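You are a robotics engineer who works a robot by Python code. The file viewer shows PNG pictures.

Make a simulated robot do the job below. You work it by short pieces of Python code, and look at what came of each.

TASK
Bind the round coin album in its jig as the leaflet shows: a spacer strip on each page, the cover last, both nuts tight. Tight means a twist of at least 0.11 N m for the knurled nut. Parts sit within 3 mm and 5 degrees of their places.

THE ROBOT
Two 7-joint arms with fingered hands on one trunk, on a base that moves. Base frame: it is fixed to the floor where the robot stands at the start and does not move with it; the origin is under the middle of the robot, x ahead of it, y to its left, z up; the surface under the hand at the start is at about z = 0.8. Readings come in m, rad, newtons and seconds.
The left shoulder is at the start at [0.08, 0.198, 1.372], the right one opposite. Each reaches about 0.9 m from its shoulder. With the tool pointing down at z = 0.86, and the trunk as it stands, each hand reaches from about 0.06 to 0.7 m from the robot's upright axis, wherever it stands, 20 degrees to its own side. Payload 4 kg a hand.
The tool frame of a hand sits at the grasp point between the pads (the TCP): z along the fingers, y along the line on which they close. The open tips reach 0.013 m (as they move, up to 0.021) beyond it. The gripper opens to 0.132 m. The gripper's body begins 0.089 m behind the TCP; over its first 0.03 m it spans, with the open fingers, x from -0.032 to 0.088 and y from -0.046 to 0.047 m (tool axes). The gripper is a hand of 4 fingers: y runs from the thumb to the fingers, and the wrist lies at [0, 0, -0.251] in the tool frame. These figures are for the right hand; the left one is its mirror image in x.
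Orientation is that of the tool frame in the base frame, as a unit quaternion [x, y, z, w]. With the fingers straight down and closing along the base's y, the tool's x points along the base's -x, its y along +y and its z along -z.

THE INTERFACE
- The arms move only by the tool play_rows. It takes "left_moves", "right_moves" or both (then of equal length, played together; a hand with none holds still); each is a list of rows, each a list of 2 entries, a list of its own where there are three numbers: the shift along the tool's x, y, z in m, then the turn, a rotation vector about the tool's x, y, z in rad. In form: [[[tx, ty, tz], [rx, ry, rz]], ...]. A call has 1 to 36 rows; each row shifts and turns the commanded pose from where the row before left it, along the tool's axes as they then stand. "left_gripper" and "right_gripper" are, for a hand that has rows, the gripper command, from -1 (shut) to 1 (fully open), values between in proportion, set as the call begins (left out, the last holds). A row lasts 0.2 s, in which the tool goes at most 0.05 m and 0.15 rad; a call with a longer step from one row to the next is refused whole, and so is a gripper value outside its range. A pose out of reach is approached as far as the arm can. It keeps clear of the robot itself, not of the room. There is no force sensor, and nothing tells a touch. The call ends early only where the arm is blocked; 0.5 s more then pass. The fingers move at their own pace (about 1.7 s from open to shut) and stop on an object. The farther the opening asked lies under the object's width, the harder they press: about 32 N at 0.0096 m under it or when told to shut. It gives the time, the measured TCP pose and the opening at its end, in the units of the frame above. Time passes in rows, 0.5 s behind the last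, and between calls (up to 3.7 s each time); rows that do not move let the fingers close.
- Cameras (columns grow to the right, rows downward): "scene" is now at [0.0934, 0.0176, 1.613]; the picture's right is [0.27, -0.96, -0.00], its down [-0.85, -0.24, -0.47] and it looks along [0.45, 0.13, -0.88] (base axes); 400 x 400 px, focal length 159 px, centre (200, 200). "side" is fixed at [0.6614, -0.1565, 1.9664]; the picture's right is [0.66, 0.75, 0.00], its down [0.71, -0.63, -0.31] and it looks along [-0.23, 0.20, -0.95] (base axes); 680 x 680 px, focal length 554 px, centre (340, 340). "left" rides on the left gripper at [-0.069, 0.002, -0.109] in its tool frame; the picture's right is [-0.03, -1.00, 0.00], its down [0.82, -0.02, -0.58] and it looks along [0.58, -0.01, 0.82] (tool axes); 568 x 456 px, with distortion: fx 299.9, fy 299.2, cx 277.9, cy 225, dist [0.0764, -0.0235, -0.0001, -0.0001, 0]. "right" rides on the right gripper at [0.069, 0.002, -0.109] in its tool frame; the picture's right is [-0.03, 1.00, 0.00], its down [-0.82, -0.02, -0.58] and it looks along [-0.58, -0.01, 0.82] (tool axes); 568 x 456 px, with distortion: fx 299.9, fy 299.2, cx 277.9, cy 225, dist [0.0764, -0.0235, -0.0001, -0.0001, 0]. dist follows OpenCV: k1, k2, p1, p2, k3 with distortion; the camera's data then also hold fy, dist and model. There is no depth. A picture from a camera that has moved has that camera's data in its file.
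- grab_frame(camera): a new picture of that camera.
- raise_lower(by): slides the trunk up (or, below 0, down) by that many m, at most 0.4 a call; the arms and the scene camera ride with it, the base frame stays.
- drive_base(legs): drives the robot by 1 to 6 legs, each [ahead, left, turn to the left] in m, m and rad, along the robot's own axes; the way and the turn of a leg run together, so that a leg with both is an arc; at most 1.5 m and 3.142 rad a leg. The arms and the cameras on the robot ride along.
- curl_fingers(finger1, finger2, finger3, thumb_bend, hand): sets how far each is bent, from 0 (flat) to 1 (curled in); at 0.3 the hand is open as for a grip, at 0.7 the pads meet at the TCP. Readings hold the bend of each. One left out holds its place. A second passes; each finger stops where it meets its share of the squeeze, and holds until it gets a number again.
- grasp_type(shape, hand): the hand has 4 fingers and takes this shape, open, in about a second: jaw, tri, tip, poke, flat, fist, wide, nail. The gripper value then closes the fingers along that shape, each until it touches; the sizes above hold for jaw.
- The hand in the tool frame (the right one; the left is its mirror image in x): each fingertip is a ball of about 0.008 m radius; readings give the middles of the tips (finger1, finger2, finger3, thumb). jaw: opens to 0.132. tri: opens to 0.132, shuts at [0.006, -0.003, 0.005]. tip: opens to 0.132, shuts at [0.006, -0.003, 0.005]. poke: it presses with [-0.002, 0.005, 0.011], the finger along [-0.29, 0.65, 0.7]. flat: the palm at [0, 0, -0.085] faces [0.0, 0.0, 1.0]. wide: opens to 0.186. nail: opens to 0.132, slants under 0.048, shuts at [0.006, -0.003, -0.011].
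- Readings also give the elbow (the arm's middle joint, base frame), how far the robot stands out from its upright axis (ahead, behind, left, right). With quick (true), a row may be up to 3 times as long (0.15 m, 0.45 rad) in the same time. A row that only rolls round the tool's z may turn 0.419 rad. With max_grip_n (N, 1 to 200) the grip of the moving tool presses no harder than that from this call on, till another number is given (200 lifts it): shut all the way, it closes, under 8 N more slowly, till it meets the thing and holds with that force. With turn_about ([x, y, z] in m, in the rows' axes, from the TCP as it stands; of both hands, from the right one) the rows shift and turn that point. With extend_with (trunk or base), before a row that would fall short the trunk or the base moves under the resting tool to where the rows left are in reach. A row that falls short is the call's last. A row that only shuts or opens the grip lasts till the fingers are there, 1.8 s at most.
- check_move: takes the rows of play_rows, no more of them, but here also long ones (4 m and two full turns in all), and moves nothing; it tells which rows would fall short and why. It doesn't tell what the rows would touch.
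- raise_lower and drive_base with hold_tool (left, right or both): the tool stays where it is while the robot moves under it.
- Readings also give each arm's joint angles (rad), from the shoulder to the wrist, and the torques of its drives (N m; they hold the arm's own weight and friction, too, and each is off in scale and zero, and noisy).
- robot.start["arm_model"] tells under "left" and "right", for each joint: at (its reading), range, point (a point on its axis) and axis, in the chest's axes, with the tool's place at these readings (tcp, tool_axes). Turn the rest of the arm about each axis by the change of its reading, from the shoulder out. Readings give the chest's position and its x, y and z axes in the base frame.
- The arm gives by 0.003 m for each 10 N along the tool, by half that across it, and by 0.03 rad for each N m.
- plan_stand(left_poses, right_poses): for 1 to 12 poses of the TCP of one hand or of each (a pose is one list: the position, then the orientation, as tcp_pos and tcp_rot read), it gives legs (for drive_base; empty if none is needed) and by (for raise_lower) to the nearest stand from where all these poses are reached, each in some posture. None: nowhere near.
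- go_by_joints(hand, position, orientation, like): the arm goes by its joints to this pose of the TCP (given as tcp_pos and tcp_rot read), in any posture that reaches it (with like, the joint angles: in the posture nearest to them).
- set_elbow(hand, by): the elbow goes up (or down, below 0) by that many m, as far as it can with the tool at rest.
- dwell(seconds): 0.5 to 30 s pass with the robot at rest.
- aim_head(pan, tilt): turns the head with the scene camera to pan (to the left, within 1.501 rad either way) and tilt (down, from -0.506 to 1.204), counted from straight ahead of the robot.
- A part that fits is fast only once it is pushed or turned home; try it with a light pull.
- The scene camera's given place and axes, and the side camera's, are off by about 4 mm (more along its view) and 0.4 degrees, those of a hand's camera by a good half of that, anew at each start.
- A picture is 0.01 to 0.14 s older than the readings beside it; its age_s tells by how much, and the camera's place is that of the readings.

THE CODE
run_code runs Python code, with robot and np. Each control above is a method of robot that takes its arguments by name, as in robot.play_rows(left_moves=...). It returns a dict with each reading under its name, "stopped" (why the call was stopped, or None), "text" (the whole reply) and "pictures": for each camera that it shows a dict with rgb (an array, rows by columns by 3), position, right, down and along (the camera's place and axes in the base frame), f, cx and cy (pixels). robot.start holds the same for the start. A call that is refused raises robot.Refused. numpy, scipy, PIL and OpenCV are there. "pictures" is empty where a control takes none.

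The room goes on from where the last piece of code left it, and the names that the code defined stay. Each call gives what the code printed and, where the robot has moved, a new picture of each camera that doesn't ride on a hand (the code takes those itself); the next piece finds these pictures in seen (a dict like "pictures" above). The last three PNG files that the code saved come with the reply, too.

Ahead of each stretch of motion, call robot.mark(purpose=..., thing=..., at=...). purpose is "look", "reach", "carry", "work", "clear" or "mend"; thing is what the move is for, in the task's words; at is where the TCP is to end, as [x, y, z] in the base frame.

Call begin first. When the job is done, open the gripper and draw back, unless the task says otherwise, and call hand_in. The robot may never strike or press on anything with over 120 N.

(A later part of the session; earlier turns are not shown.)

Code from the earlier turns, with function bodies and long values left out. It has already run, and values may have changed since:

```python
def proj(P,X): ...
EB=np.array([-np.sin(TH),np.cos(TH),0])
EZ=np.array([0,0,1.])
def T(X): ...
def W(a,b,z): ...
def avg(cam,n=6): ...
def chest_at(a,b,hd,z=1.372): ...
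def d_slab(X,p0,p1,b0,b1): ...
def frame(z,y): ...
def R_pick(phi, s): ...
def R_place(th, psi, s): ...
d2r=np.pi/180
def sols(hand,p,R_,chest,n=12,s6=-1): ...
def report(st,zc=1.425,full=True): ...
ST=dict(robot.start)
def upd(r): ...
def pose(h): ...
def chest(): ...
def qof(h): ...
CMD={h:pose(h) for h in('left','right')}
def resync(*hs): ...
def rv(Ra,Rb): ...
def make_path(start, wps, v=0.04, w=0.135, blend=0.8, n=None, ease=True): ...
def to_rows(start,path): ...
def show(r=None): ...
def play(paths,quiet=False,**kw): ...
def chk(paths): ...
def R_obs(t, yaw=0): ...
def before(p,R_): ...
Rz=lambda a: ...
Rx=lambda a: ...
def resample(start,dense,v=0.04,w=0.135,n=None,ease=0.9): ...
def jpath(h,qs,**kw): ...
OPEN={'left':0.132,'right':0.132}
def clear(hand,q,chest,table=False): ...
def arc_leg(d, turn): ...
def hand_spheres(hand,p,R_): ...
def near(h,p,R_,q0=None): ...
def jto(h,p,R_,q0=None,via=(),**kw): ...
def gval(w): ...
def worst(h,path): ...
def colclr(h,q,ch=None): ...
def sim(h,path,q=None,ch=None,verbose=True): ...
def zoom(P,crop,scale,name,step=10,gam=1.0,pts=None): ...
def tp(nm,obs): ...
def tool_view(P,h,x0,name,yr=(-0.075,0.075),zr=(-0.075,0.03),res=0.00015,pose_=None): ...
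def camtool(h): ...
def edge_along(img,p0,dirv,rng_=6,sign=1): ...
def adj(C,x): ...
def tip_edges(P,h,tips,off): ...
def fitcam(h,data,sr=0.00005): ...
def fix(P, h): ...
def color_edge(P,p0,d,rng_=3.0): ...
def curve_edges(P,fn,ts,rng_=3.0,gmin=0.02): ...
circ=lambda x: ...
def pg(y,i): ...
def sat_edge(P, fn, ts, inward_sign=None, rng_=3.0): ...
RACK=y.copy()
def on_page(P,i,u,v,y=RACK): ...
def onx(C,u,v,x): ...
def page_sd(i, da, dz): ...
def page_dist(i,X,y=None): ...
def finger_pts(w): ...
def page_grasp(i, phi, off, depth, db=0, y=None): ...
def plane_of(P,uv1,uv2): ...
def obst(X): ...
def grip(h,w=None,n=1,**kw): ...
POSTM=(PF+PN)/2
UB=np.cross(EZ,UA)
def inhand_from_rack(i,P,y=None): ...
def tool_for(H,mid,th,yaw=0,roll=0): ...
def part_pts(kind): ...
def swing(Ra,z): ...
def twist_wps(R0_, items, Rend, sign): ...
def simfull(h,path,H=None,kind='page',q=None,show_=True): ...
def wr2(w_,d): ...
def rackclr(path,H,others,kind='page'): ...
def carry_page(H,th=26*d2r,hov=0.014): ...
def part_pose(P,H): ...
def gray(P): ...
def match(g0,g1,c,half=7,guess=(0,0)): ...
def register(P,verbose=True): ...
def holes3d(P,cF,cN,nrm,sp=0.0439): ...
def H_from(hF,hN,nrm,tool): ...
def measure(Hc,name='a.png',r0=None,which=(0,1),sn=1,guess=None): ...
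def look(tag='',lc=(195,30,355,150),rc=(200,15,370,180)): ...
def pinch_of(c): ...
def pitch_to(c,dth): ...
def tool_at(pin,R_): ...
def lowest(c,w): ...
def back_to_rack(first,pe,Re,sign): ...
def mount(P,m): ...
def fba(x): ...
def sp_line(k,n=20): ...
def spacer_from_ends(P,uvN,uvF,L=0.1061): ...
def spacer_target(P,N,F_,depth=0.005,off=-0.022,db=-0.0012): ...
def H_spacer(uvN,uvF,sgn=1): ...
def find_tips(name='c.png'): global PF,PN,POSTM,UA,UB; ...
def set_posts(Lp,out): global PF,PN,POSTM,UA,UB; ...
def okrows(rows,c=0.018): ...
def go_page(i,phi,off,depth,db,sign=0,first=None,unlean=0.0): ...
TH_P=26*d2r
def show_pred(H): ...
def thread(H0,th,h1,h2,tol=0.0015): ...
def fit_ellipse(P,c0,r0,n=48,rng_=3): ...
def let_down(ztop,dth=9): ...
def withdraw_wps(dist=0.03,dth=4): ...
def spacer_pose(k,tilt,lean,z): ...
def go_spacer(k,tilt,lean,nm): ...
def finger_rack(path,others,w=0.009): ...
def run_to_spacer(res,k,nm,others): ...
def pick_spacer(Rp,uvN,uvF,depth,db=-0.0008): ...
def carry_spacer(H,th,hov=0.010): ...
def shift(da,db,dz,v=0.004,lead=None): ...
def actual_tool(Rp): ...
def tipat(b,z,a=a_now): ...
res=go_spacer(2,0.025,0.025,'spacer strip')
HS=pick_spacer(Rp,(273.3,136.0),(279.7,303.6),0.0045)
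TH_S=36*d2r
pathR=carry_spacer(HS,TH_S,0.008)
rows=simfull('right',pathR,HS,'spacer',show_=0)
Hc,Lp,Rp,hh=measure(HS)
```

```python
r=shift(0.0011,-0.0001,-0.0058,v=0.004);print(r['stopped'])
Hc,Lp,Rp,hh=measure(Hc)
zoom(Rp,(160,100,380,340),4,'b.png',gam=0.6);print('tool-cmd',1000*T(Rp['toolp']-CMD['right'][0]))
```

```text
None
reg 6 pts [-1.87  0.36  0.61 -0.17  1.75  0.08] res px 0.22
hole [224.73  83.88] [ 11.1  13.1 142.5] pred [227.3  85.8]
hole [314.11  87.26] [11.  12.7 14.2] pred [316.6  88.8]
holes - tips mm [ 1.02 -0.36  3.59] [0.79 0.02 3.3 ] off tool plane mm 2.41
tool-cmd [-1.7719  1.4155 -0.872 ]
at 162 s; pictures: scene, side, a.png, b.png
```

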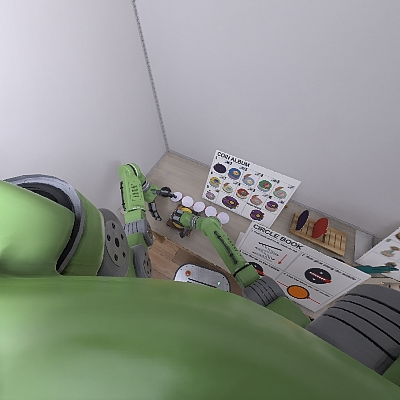

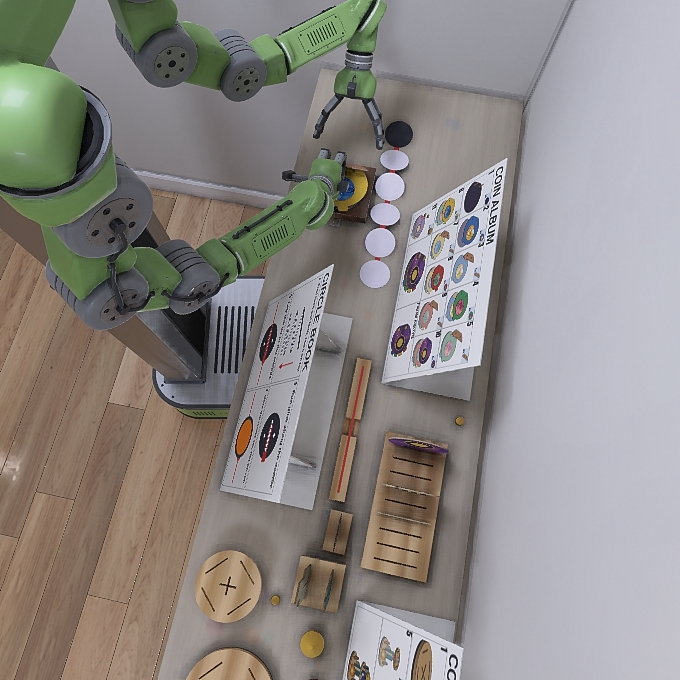

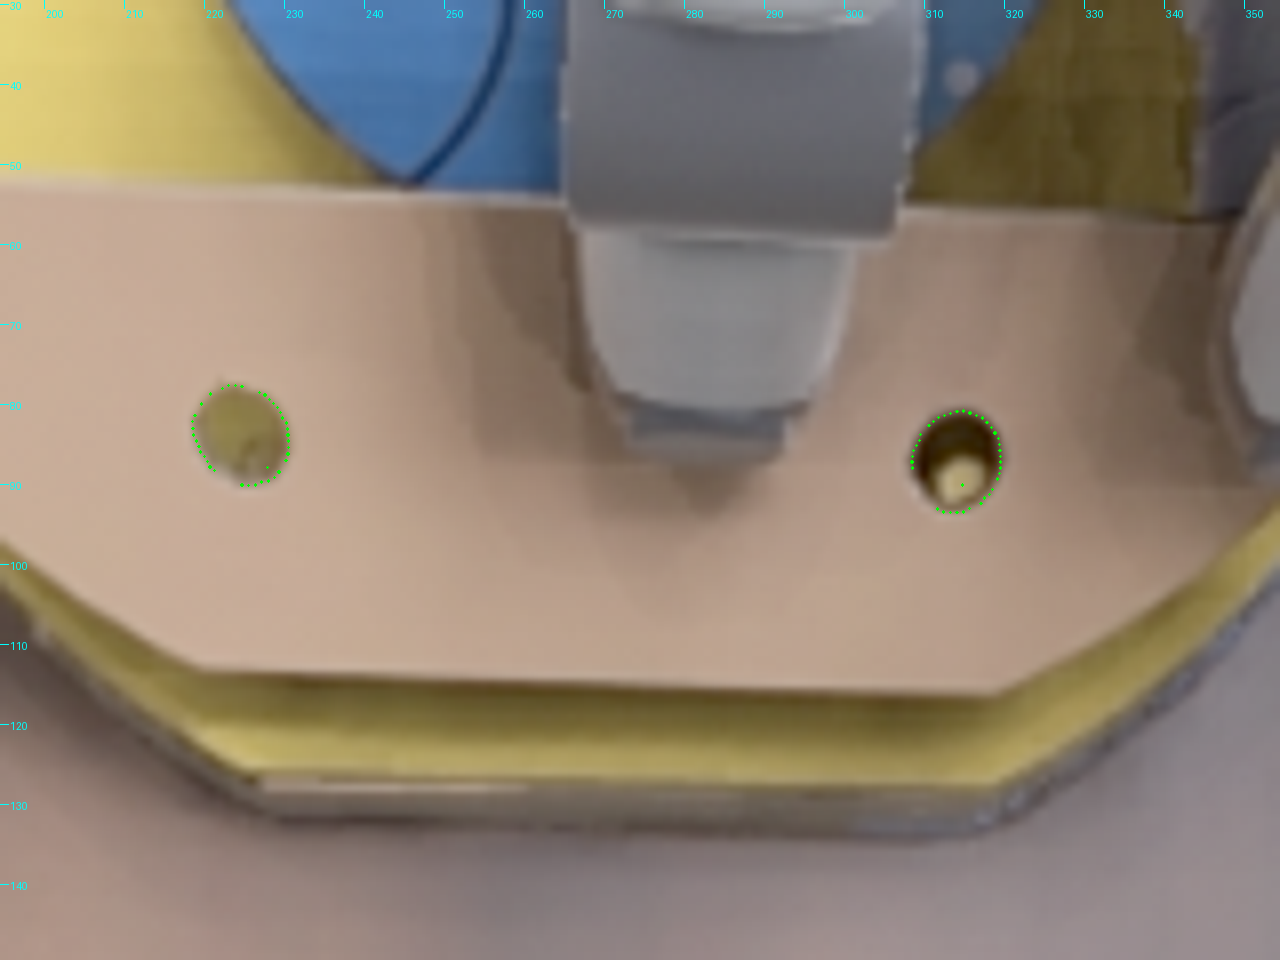

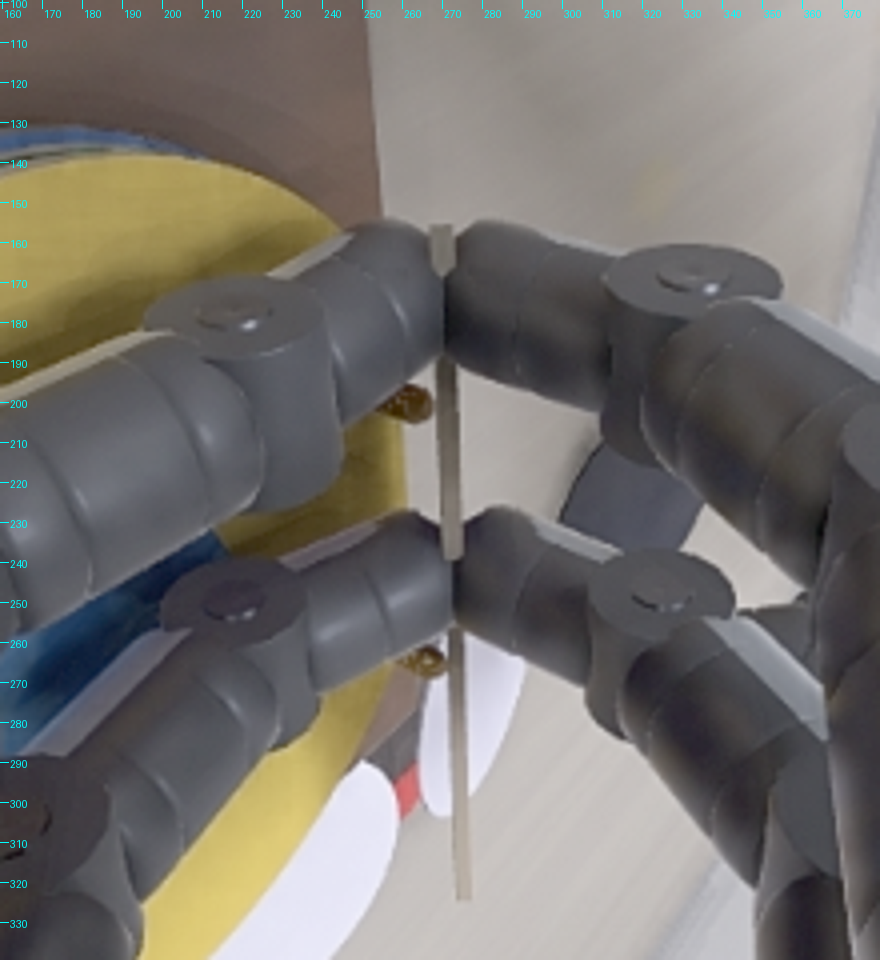

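```python
r=shift(-0.0006,0.0007,-0.0055,v=0.0025,lead=-0.001);print(r['stopped'])
Lp,Rp=look(rc=(160,100,380,340));print('tool-cmd',1000*T(Rp['toolp']-CMD['right'][0]))
```

```text
None
reg 6 pts [-1.92  0.42  0.39  0.    1.18 -0.09] res px 0.36
tool-cmd [-2.2817  0.3594  0.2273]
at 163 s; pictures: scene, side, a.png, b.png
```

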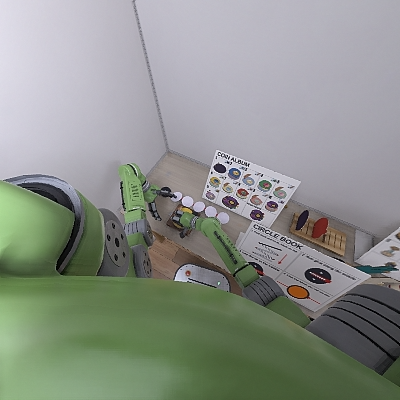

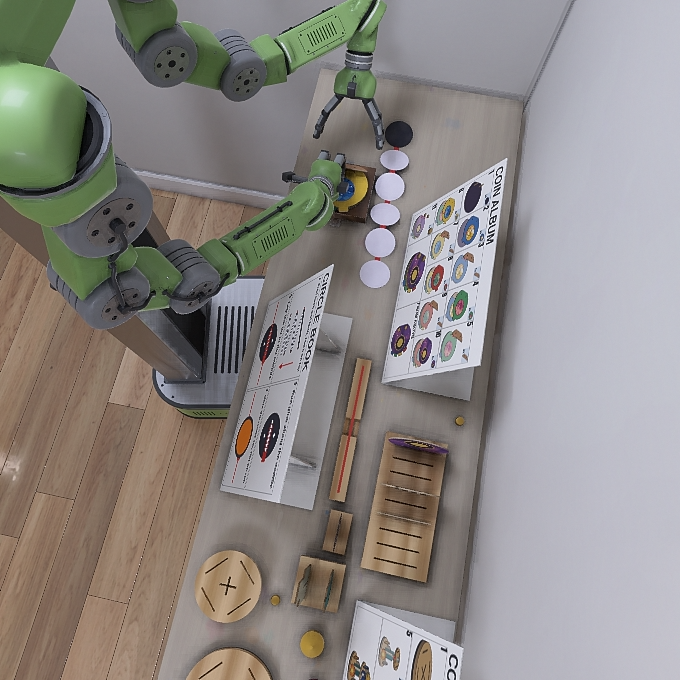

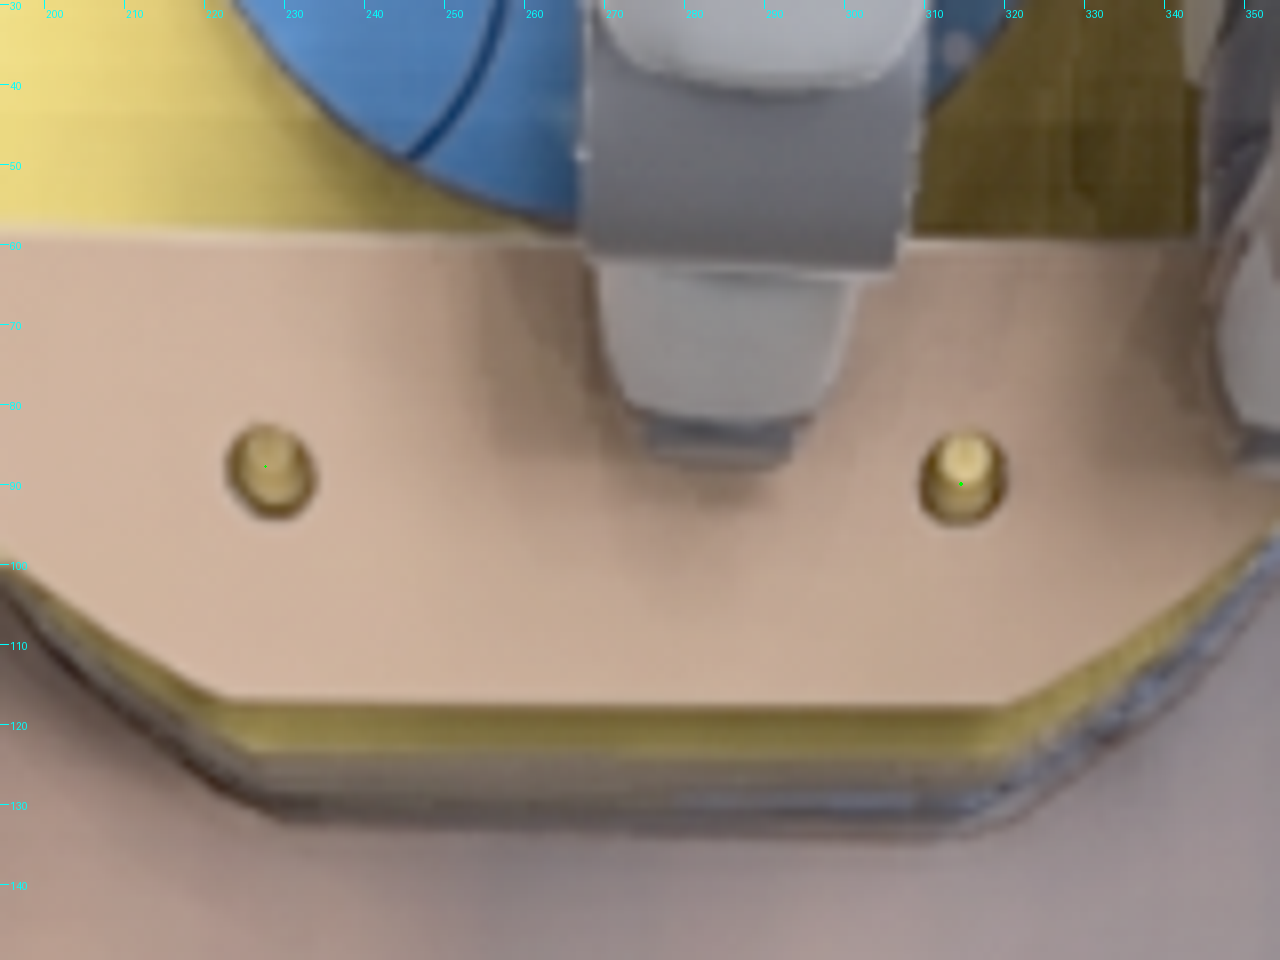

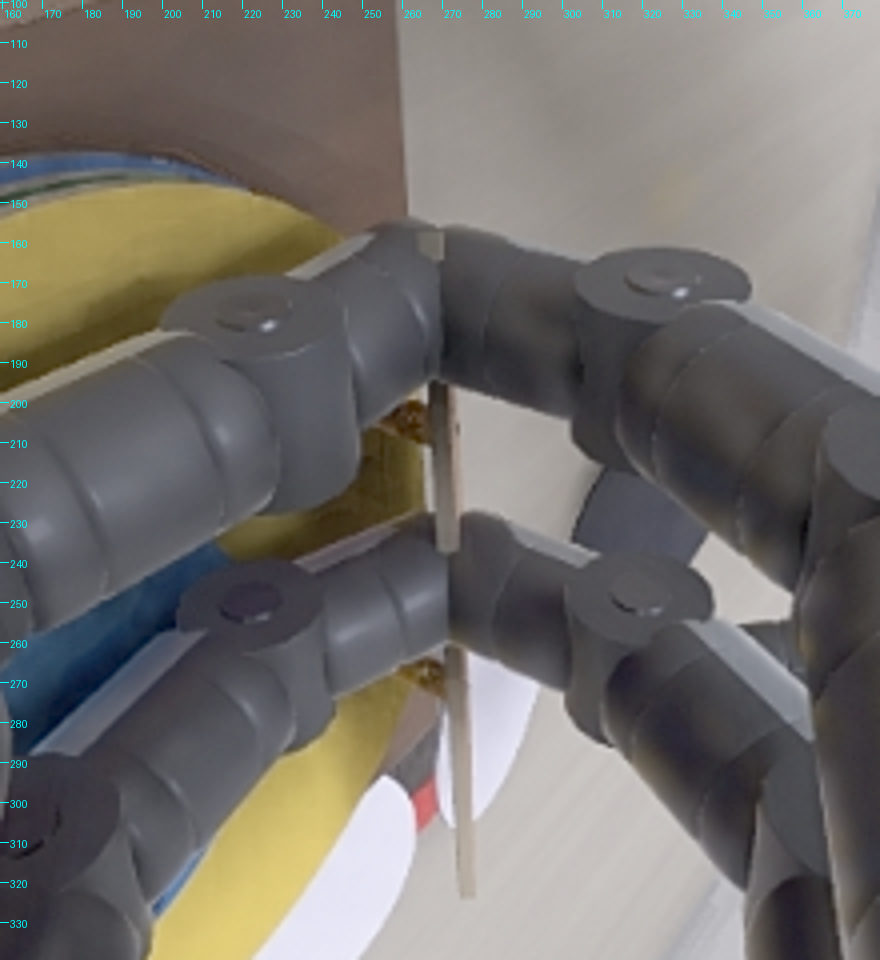

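```python
print(ST['right_fingertips'],ST['right_grip_width'])
def release_spacer():
    c0=CMD['right'];yv=c0[1][:,1];zv=c0[1][:,2]
    c1=(c0[0]+yv*0.004,c0[1]);dirw=-(zv*0.7+UB*0.3);dirw/=np.linalg.norm(dirw)
    c2=(c1[0]+dirw*0.012,c0[1]);c3=(c2[0]-zv*0.008+EZ*0.006,c0[1])
    robot.mark(purpose='clear',thing='spacer strip',at=[float(x) for x in c3[0]])
    path=[c0]+make_path(c0,[c1],v=0.003,blend=0.4)+[c1]+make_path(c1,[c2+(0.004,),c3+(0.008,)],blend=0.6)
    r=play({'right':path},right_gripper=gval(0.012));OPEN['right']=0.012
    return look(lc=(150,0,400,170),rc=(100,100,380,340))
Lp,Rp=release_spacer()
```

```text
[[0.0183, 0.0033, 0.0028], [-0.0179, 0.0032, 0.0026], [-0.0178, -0.0034, 0.0026], [0.0186, -0.003, 0.0034]] 0.0002
left tab [0.2848 0.3109 0.8815] err mm [-0.5  0.5 -0.2] mrad [-2. -0. -1.] w 0.1323 q [ 0.6  -0.06  0.65  0.97  2.51  2.6   1.36] clr (0.079, 'wallL', 31)
right tab [0.2654 0.225  0.8789] err mm [-0.2  1.2  0.3] mrad [ 6. -2. -3.] w 0.0115 q [-0.75 -0.46  0.84  0.98  0.99 -0.79 -0.85] clr (0.066, 'circ', 30)
t 166.5 chest [-0.0414 -0.0592  1.418 ]
reg 6 pts [-1.94  0.32  0.79  0.17  0.53 -1.73] res px 0.22
at 167 s; pictures: scene, side, a.png, b.png
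```

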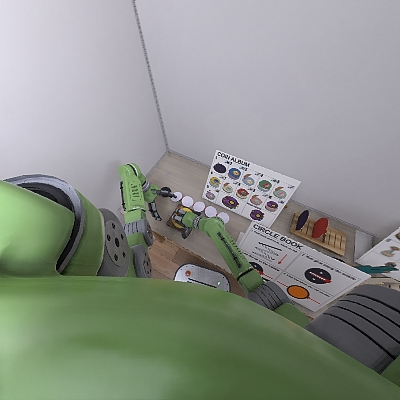

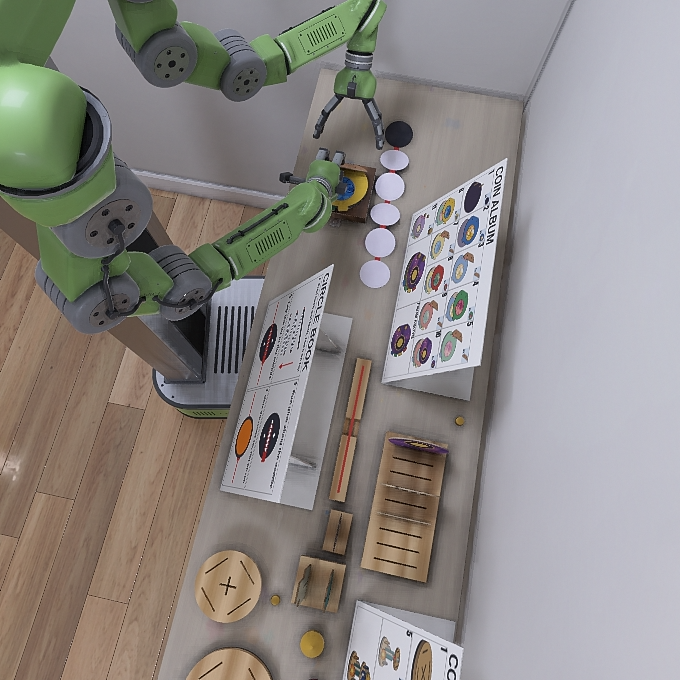

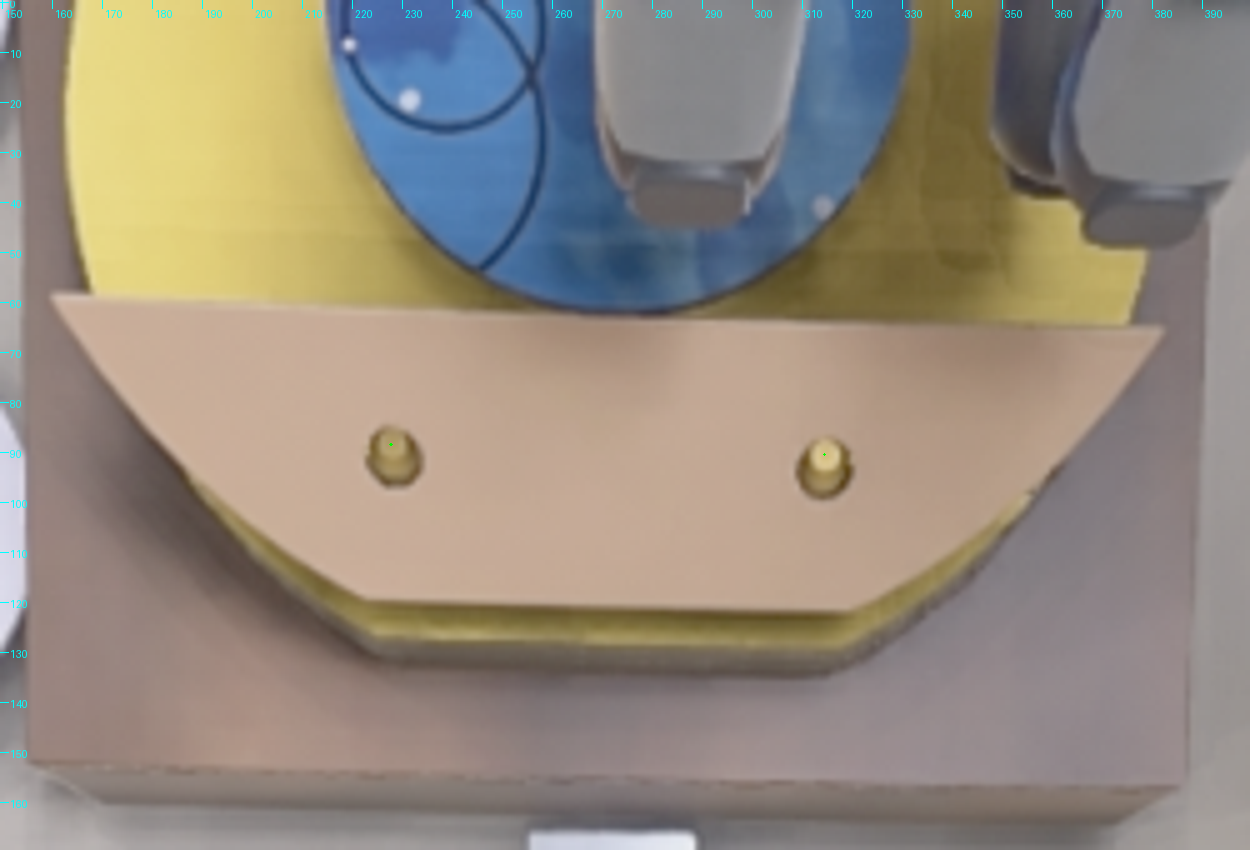

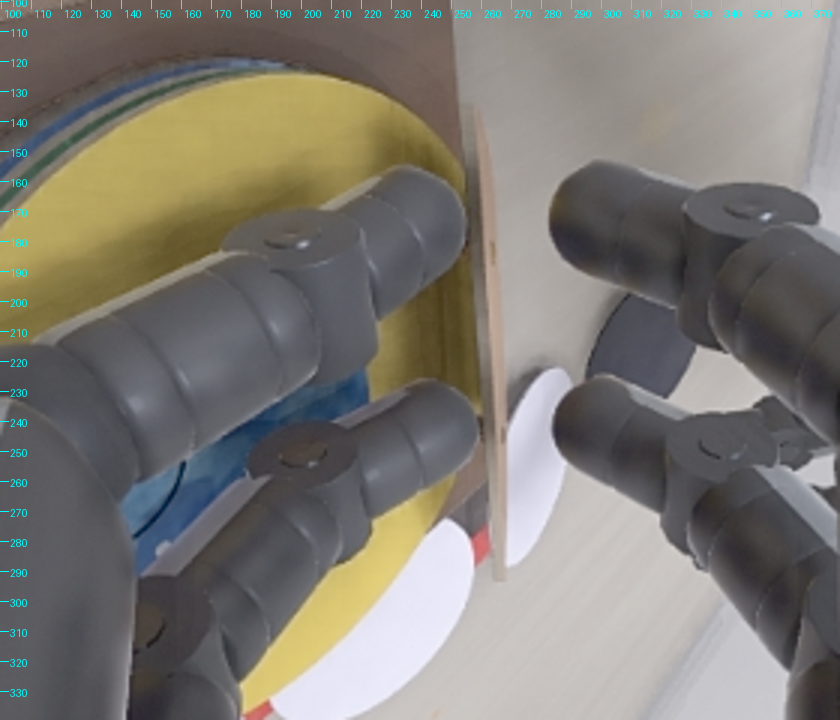

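```python
def nudge(zend=0.8575):
    c0=CMD['right'];tipl=c0[1]@np.array([0,-0.0138,0.005]);t_=T(c0[0]+tipl)
    tipat=lambda b,z:(W(t_[0],b,z)-tipl,c0[1])
    bE=T(POSTM)[1]-0.0125
    wps=[tipat(max(t_[1]+0.003,bE-0.013),0.8735)+(0.008,),tipat(bE,0.8725)+(0.008,),tipat(bE-0.001,zend)+(0.004,)]
    robot.mark(purpose='work',thing='spacer strip',at=[float(x) for x in wps[-1][0]])
    path=make_path(c0,wps,blend=0.5);print(len(path),lowest(path[-1],0.0115))
    r=play({'right':path})
    return look(lc=(150,0,400,170),rc=(100,100,380,340))
Lp,Rp=nudge()
```

```text
9 0.8472208436713129
left tab [0.2849 0.311  0.8815] err mm [-0.4  0.6 -0.2] mrad [-2. -0. -1.] w 0.1323 q [ 0.6  -0.06  0.65  0.98  2.51  2.6   1.36] clr (0.079, 'wallL', 31)
right tab [0.2636 0.2423 0.8728] err mm [-1.9  1.6  1.2] mrad [ 3. -2. -3.] w 0.0115 q [-0.78 -0.39  0.81  0.93  0.98 -0.75 -0.84] clr (0.072, 'circ', 29)
t 168.6 chest [-0.0413 -0.0591  1.4179]
reg 6 pts [-1.8   0.4   0.57 -0.18  1.77 -0.28] res px 0.34
at 169 s; pictures: scene, side, a.png, b.png
```

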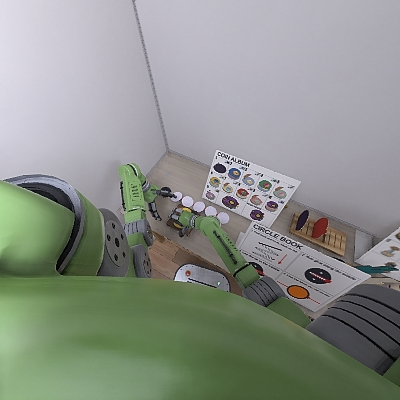

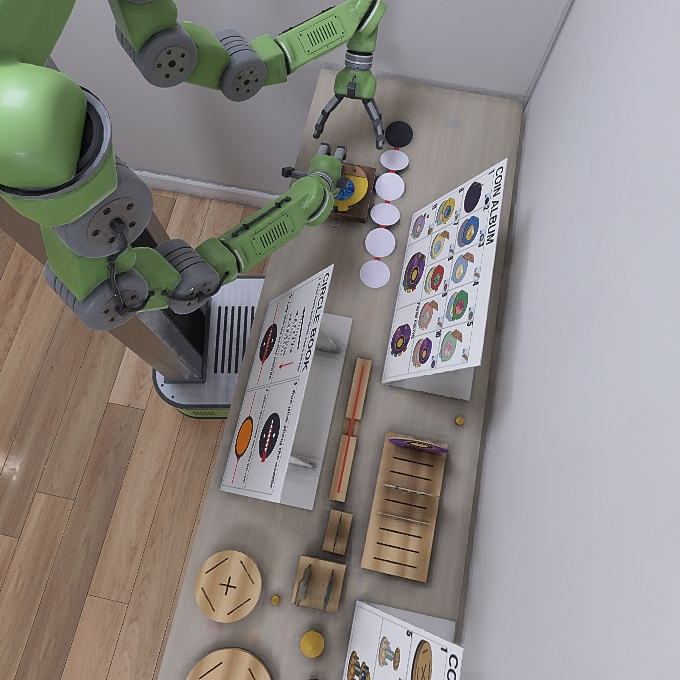

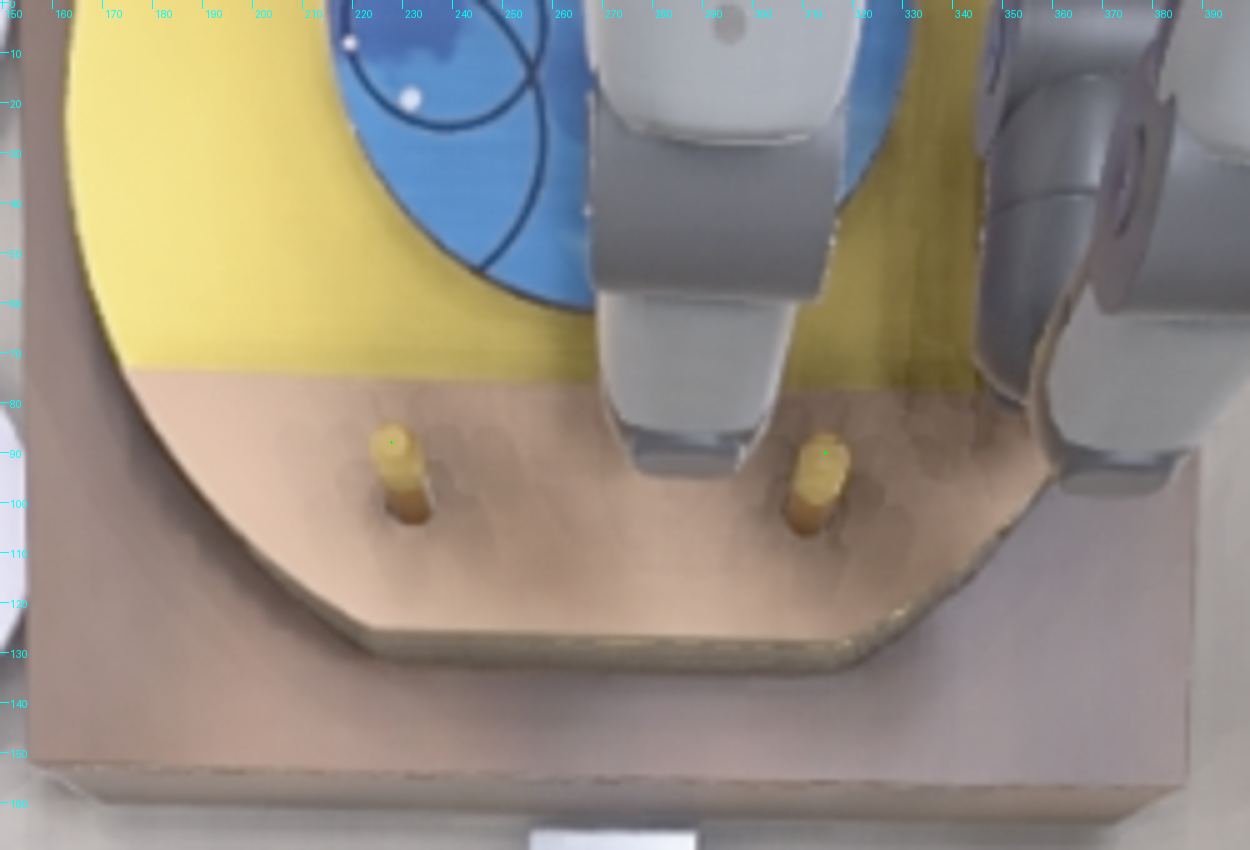

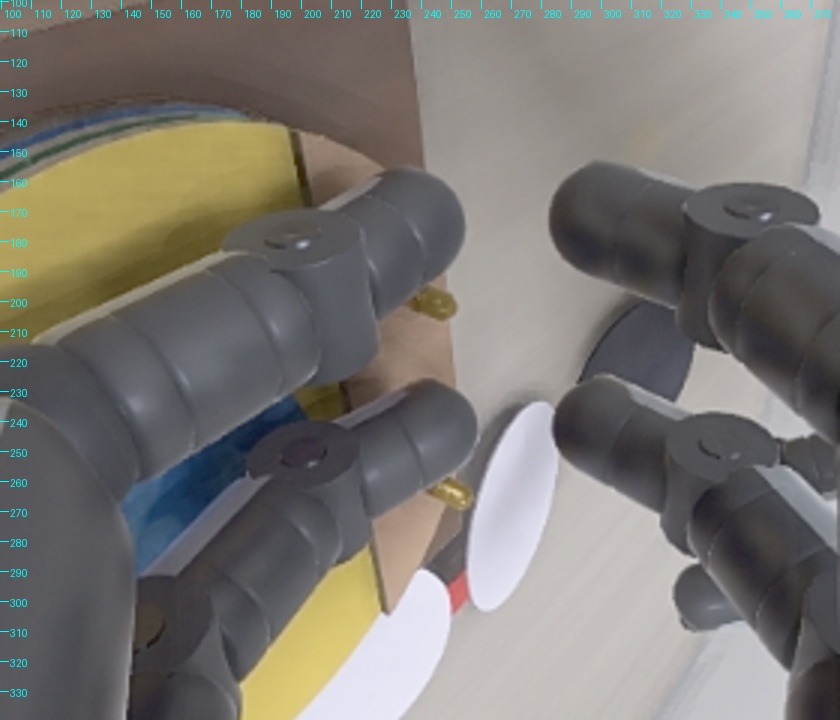

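```python
c0=CMD['right']
first=[(c0[0]+EZ*0.02-EB*0.022,c0[1],0.025),(c0[0]+EZ*0.045-EB*0.055,c0[1],0.04)]
pG,RG,upP,pathR,rows=go_page(3,10,0.0,0.0505,-0.001,first=first,unlean=0.0)
r=chk({'right':pathR+[(pG,RG)]});fr=finger_rack(pathR,[0,3]);print(fr,okrows(rows))
if okrows(rows) and r['text'].startswith('every') and fr>0.004:
    robot.mark(purpose='reach',thing='red page',at=[float(x) for x in pG])
    r=play({'right':pathR},right_gripper=gval(0.010));OPEN['right']=0.010
    Rp=fix(avg('right',3),'right');print('tool-cmd',1000*T(Rp['toolp']-CMD['right'][0]))
    zoom(Rp,(170,20,420,340),4,'b.png',gam=0.7,pts=[proj(Rp,pg(RACK,i)(t)) for i in (0,3) for t in np.linspace(-1.2,1.2,25)])
    Lp,out=find_tips()
```

```text
inside [0.006387967768419732, 0.006387967768419739] [ 0.5668 -0.4522  0.9199]
rows 25 min clr (0.039, 'circ', 5) part 9 col 0.017 e 0.0001 dq 0.20
tool z [-0.1729  0.05   -0.9837] q end [ 0.61  0.81  0.17  0.47  0.64 -2.   -1.3 ]
every row is in reach
right fingertips at the last pose, as now bent (base frame): [[0.7, -0.021, 0.921], [0.729, 0.0, 0.915], [0.745, -0.023, 0.914], [0.717, -0.044, 0.92]]
0.014 True
left tab [0.2859 0.3109 0.8817] err mm [0.6 0.5 0. ] mrad [ 0.  4. -0.] w 0.1323 q [ 0.6  -0.07  0.65  0.98  2.51  2.6   1.35] clr (0.08, 'wallL', 31)
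right tab [ 0.567  -0.453   0.9527] err mm [0.2 0.5 4.8] mrad [ 4.  1. -1.] w 0.0099 q [ 0.61  0.7   0.4   0.44  0.71 -2.13 -1.23] clr (0.043, 'wall', 31)
t 174.4 chest [-0.0395 -0.0603  1.4179]
tool-cmd [0.3446 0.839  2.5773]
reg 6 pts [-0.44  0.27 -0.07  0.34  0.88  1.96] res px 0.14
at 174 s; pictures: scene, side, b.png, c.png
```

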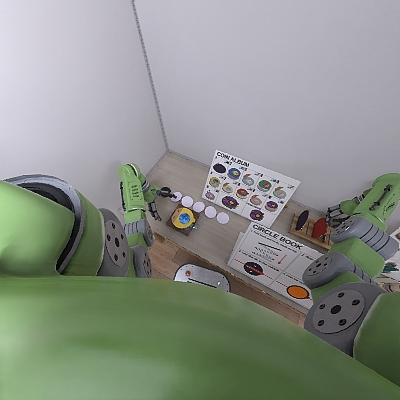

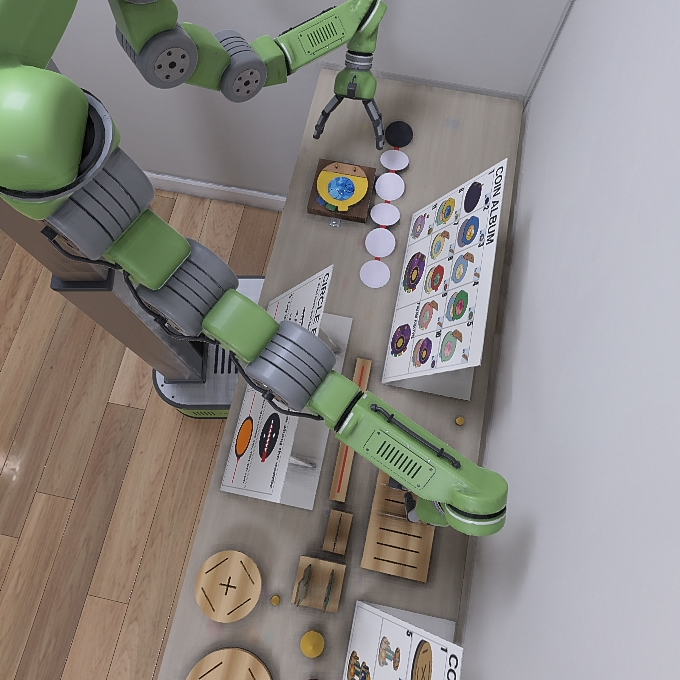

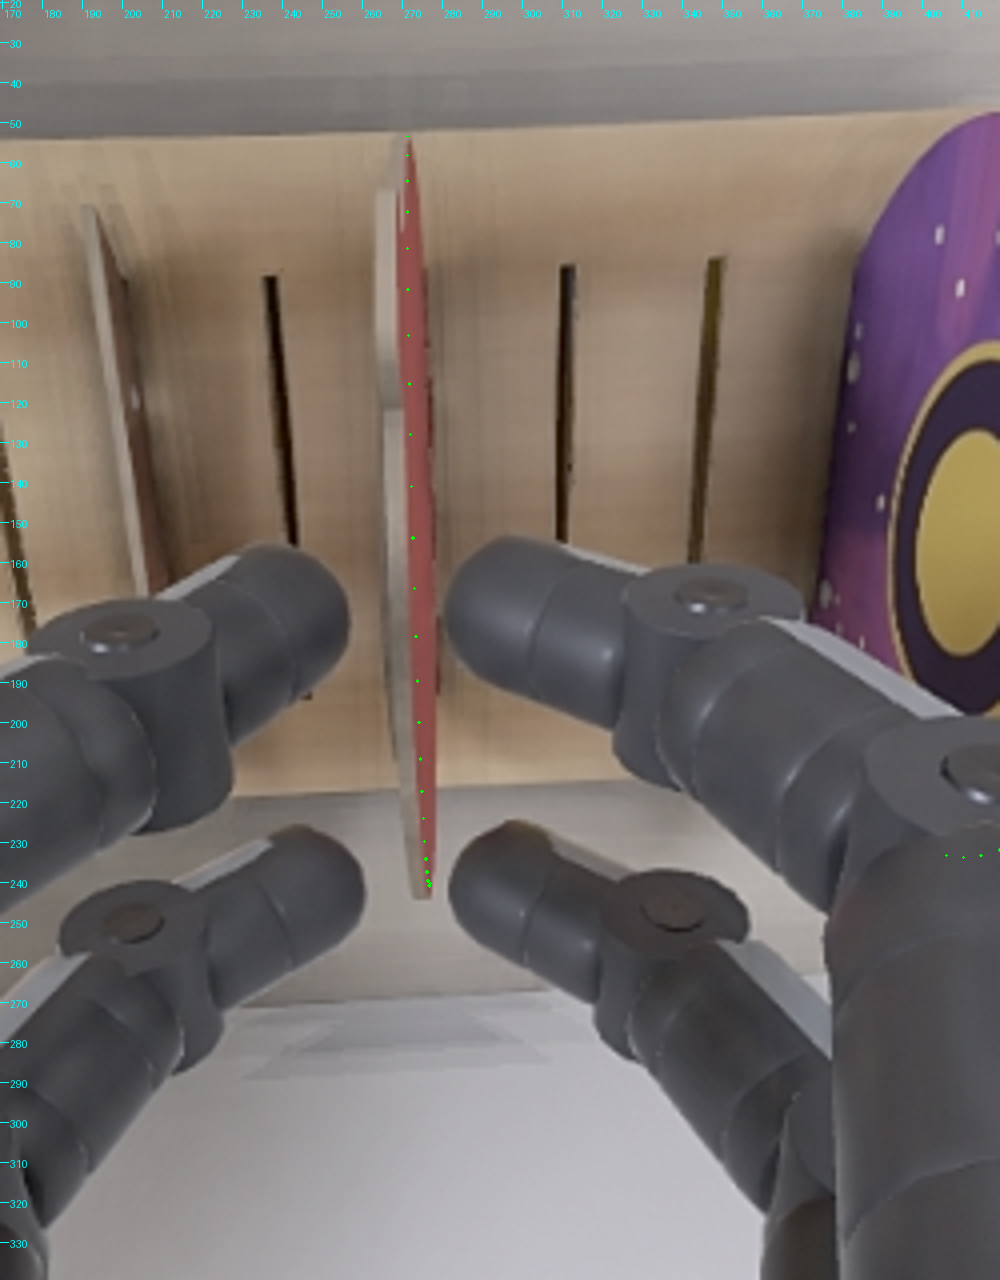

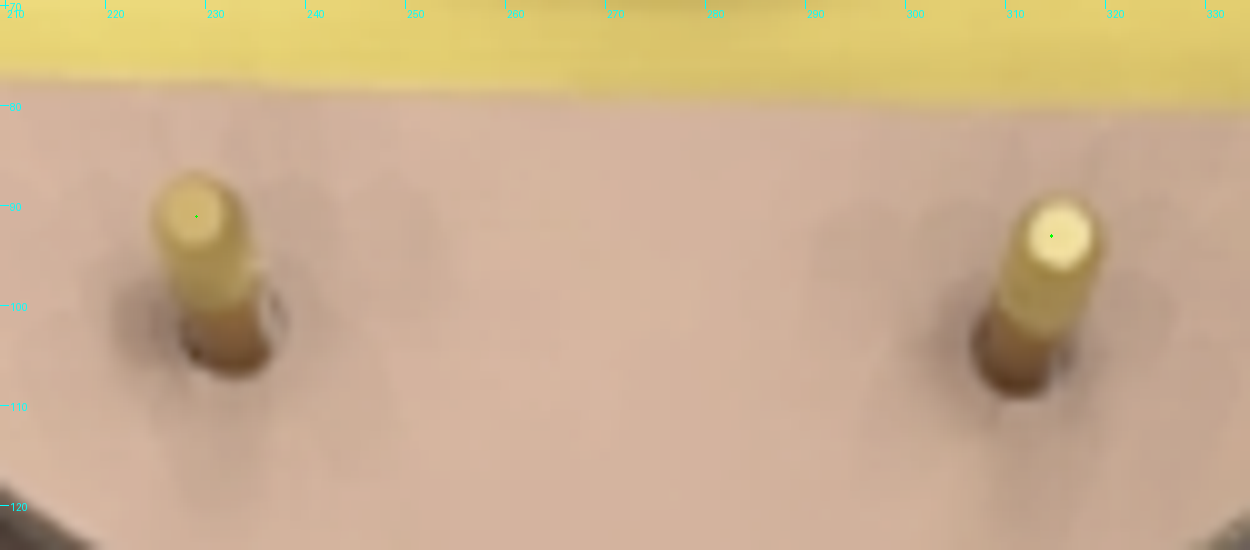

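```python
set_posts(Lp,[(228.9,90.7),(315.5,92.9)])
c0=CMD['right'];tg=pG-EZ*0.0008-EB*0.0003
r=play({'right':make_path(c0,[(tg,RG)],v=0.009,blend=0.6)},quiet=True);print(r['stopped'])
Rp=fix(avg('right',2),'right');print('tool-cmd',1000*T(Rp['toolp']-CMD['right'][0]),'tool-pG',1000*T(Rp['toolp']-pG))
if not r['stopped']:
    grip('right');OPEN['right']=0.003
    Rq=fix(avg('right',3),'right');print('tool-cmd',1000*T(Rq['toolp']-CMD['right'][0]))
    zoom(Rq,(170,20,400,340),4,'b.png',gam=0.7,pts=[proj(Rq,pg(RACK,i)(t)) for i in (0,3) for t in np.linspace(-1.2,1.2,25)])
    H=inhand_from_rack(3,Rp);H=(H[0]+np.array([-0.0025,0,-0.001]),H[1]);print(H)
    pathR=carry_page(H,th=TH_P,hov=0.016);rows=simfull('right',pathR,H,'page',show_=0);print('rack',rackclr(pathR,H,[0]),okrows(rows));r=chk({'right':pathR})
```

```text
posts moved mm [-0.07 -0.23  0.  ] [-0.13 -0.2   0.  ] sp 0.04372897740176028
None
tool-cmd [-1.5512 -0.068   1.9707] tool-pG [-1.5512 -0.368   1.1707]
right width 0.0 tips [[0.0179, 0.0061, 0.0042], [-0.0176, 0.0078, 0.004], [-0.0179, -0.0052, 0.0045], [0.0178, -0.0057, 0.005]] stopped None
tool-cmd [-1.7706  0.3024  1.7883]
(array([-0.0113,  0.    ,  0.0948]), array([[ 0.9846, -0.175 ,  0.    ],
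       [ 0.    ,  0.    , -1.    ],
       [ 0.175 ,  0.9846,  0.    ]]))
rows 34 min clr (0.026, 'circ', 31) part 0.046 col 0.014 e 0.0001 dq 0.24
rack 0.0447 True
every row is in reach
right fingertips at the last pose, as now bent (base frame): [[0.141, 0.309, 0.909], [0.11, 0.292, 0.906], [0.107, 0.296, 0.916], [0.138, 0.314, 0.919]]
at 177 s; pictures: scene, side, b.png
```

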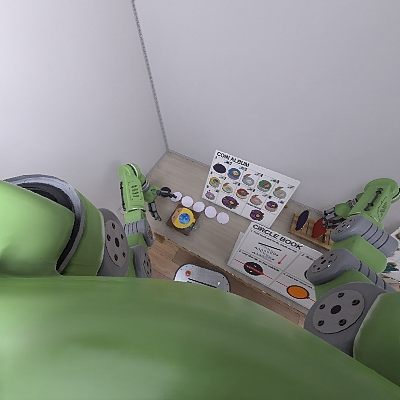

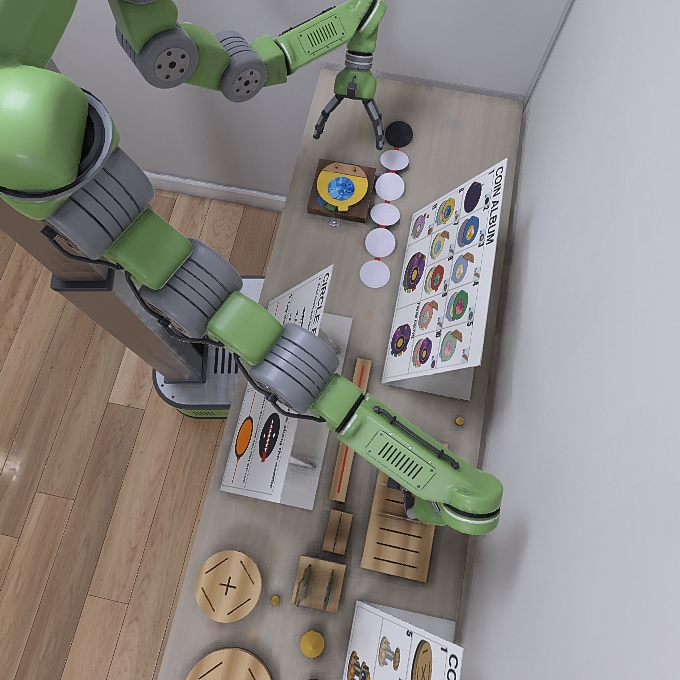

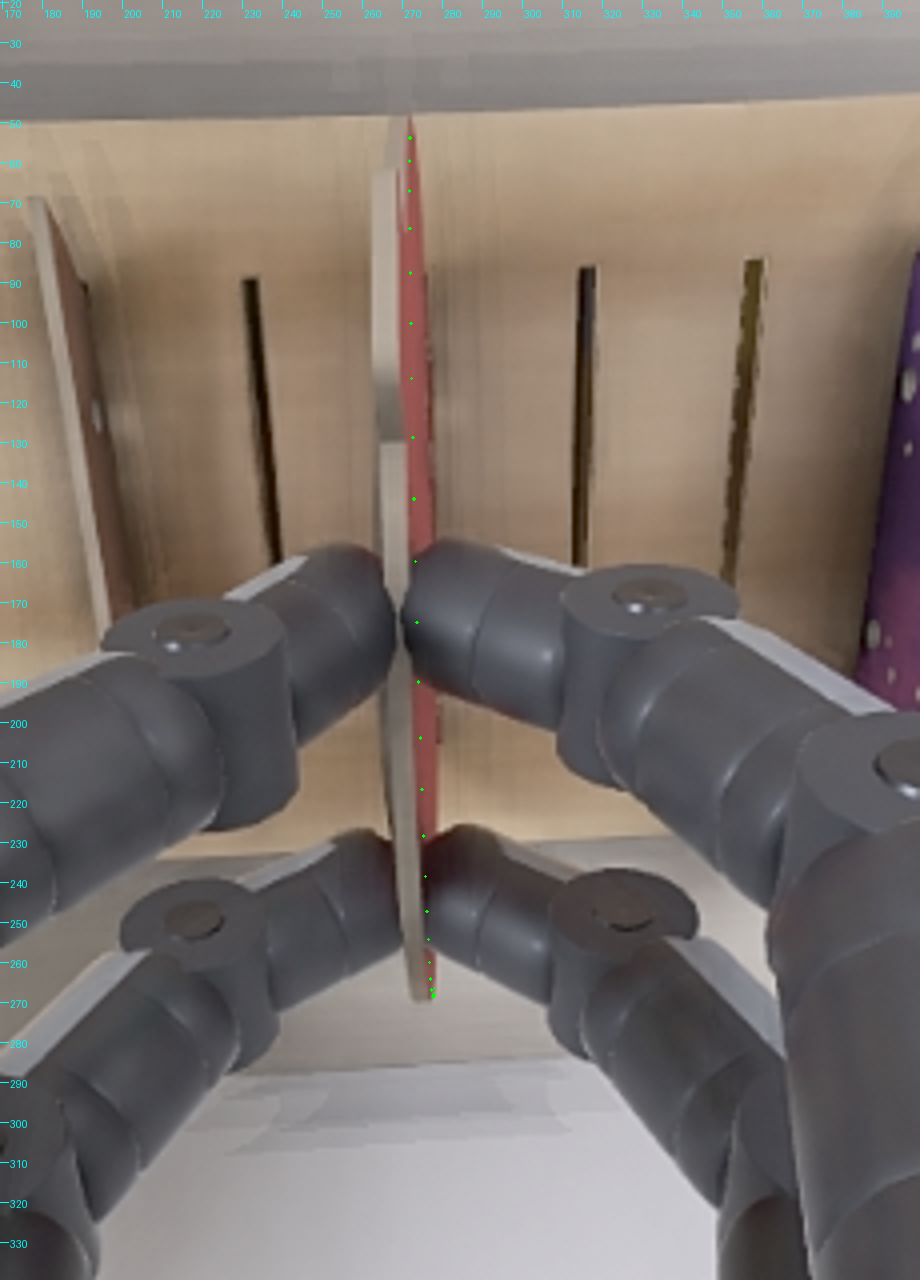

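```python
robot.mark(purpose='carry',thing='red page',at=[float(x) for x in tool_for(H,POSTM-EZ*0.005,TH_P)[0]])
r=play({'right':pathR})
Lp,Rp=show_pred(H);print(ST['right_fingertips'])
```

```text
left tab [0.2852 0.3111 0.8822] err mm [-0.1  0.7  0.5] mrad [-3.  1.  2.] w 0.1323 q [ 0.6  -0.09  0.72  0.93  2.51  2.6   1.36] clr (0.079, 'wallL', 31)
right tab [0.2804 0.1646 0.9153] err mm [-1.7  0.3  1.5] mrad [-0. -4. -2.] w 0.0 q [-0.63 -0.84  1.14  0.96  1.35 -0.61  1.81] clr (0.027, 'circ', 31)
t 184.7 chest [-0.0412 -0.0592  1.411 ]
reg 6 pts [-1.97 -0.09  0.39  0.31  0.36  0.71] res px 0.29
[array([222.562 ,  72.6498]), array([320.4557,  75.2256])]
[[0.0179, 0.0061, 0.0042], [-0.0183, 0.0057, 0.0041], [-0.0179, -0.0052, 0.0045], [0.0177, -0.005, 0.0038]]
at 185 s; pictures: scene, side, a.png, b.png
```

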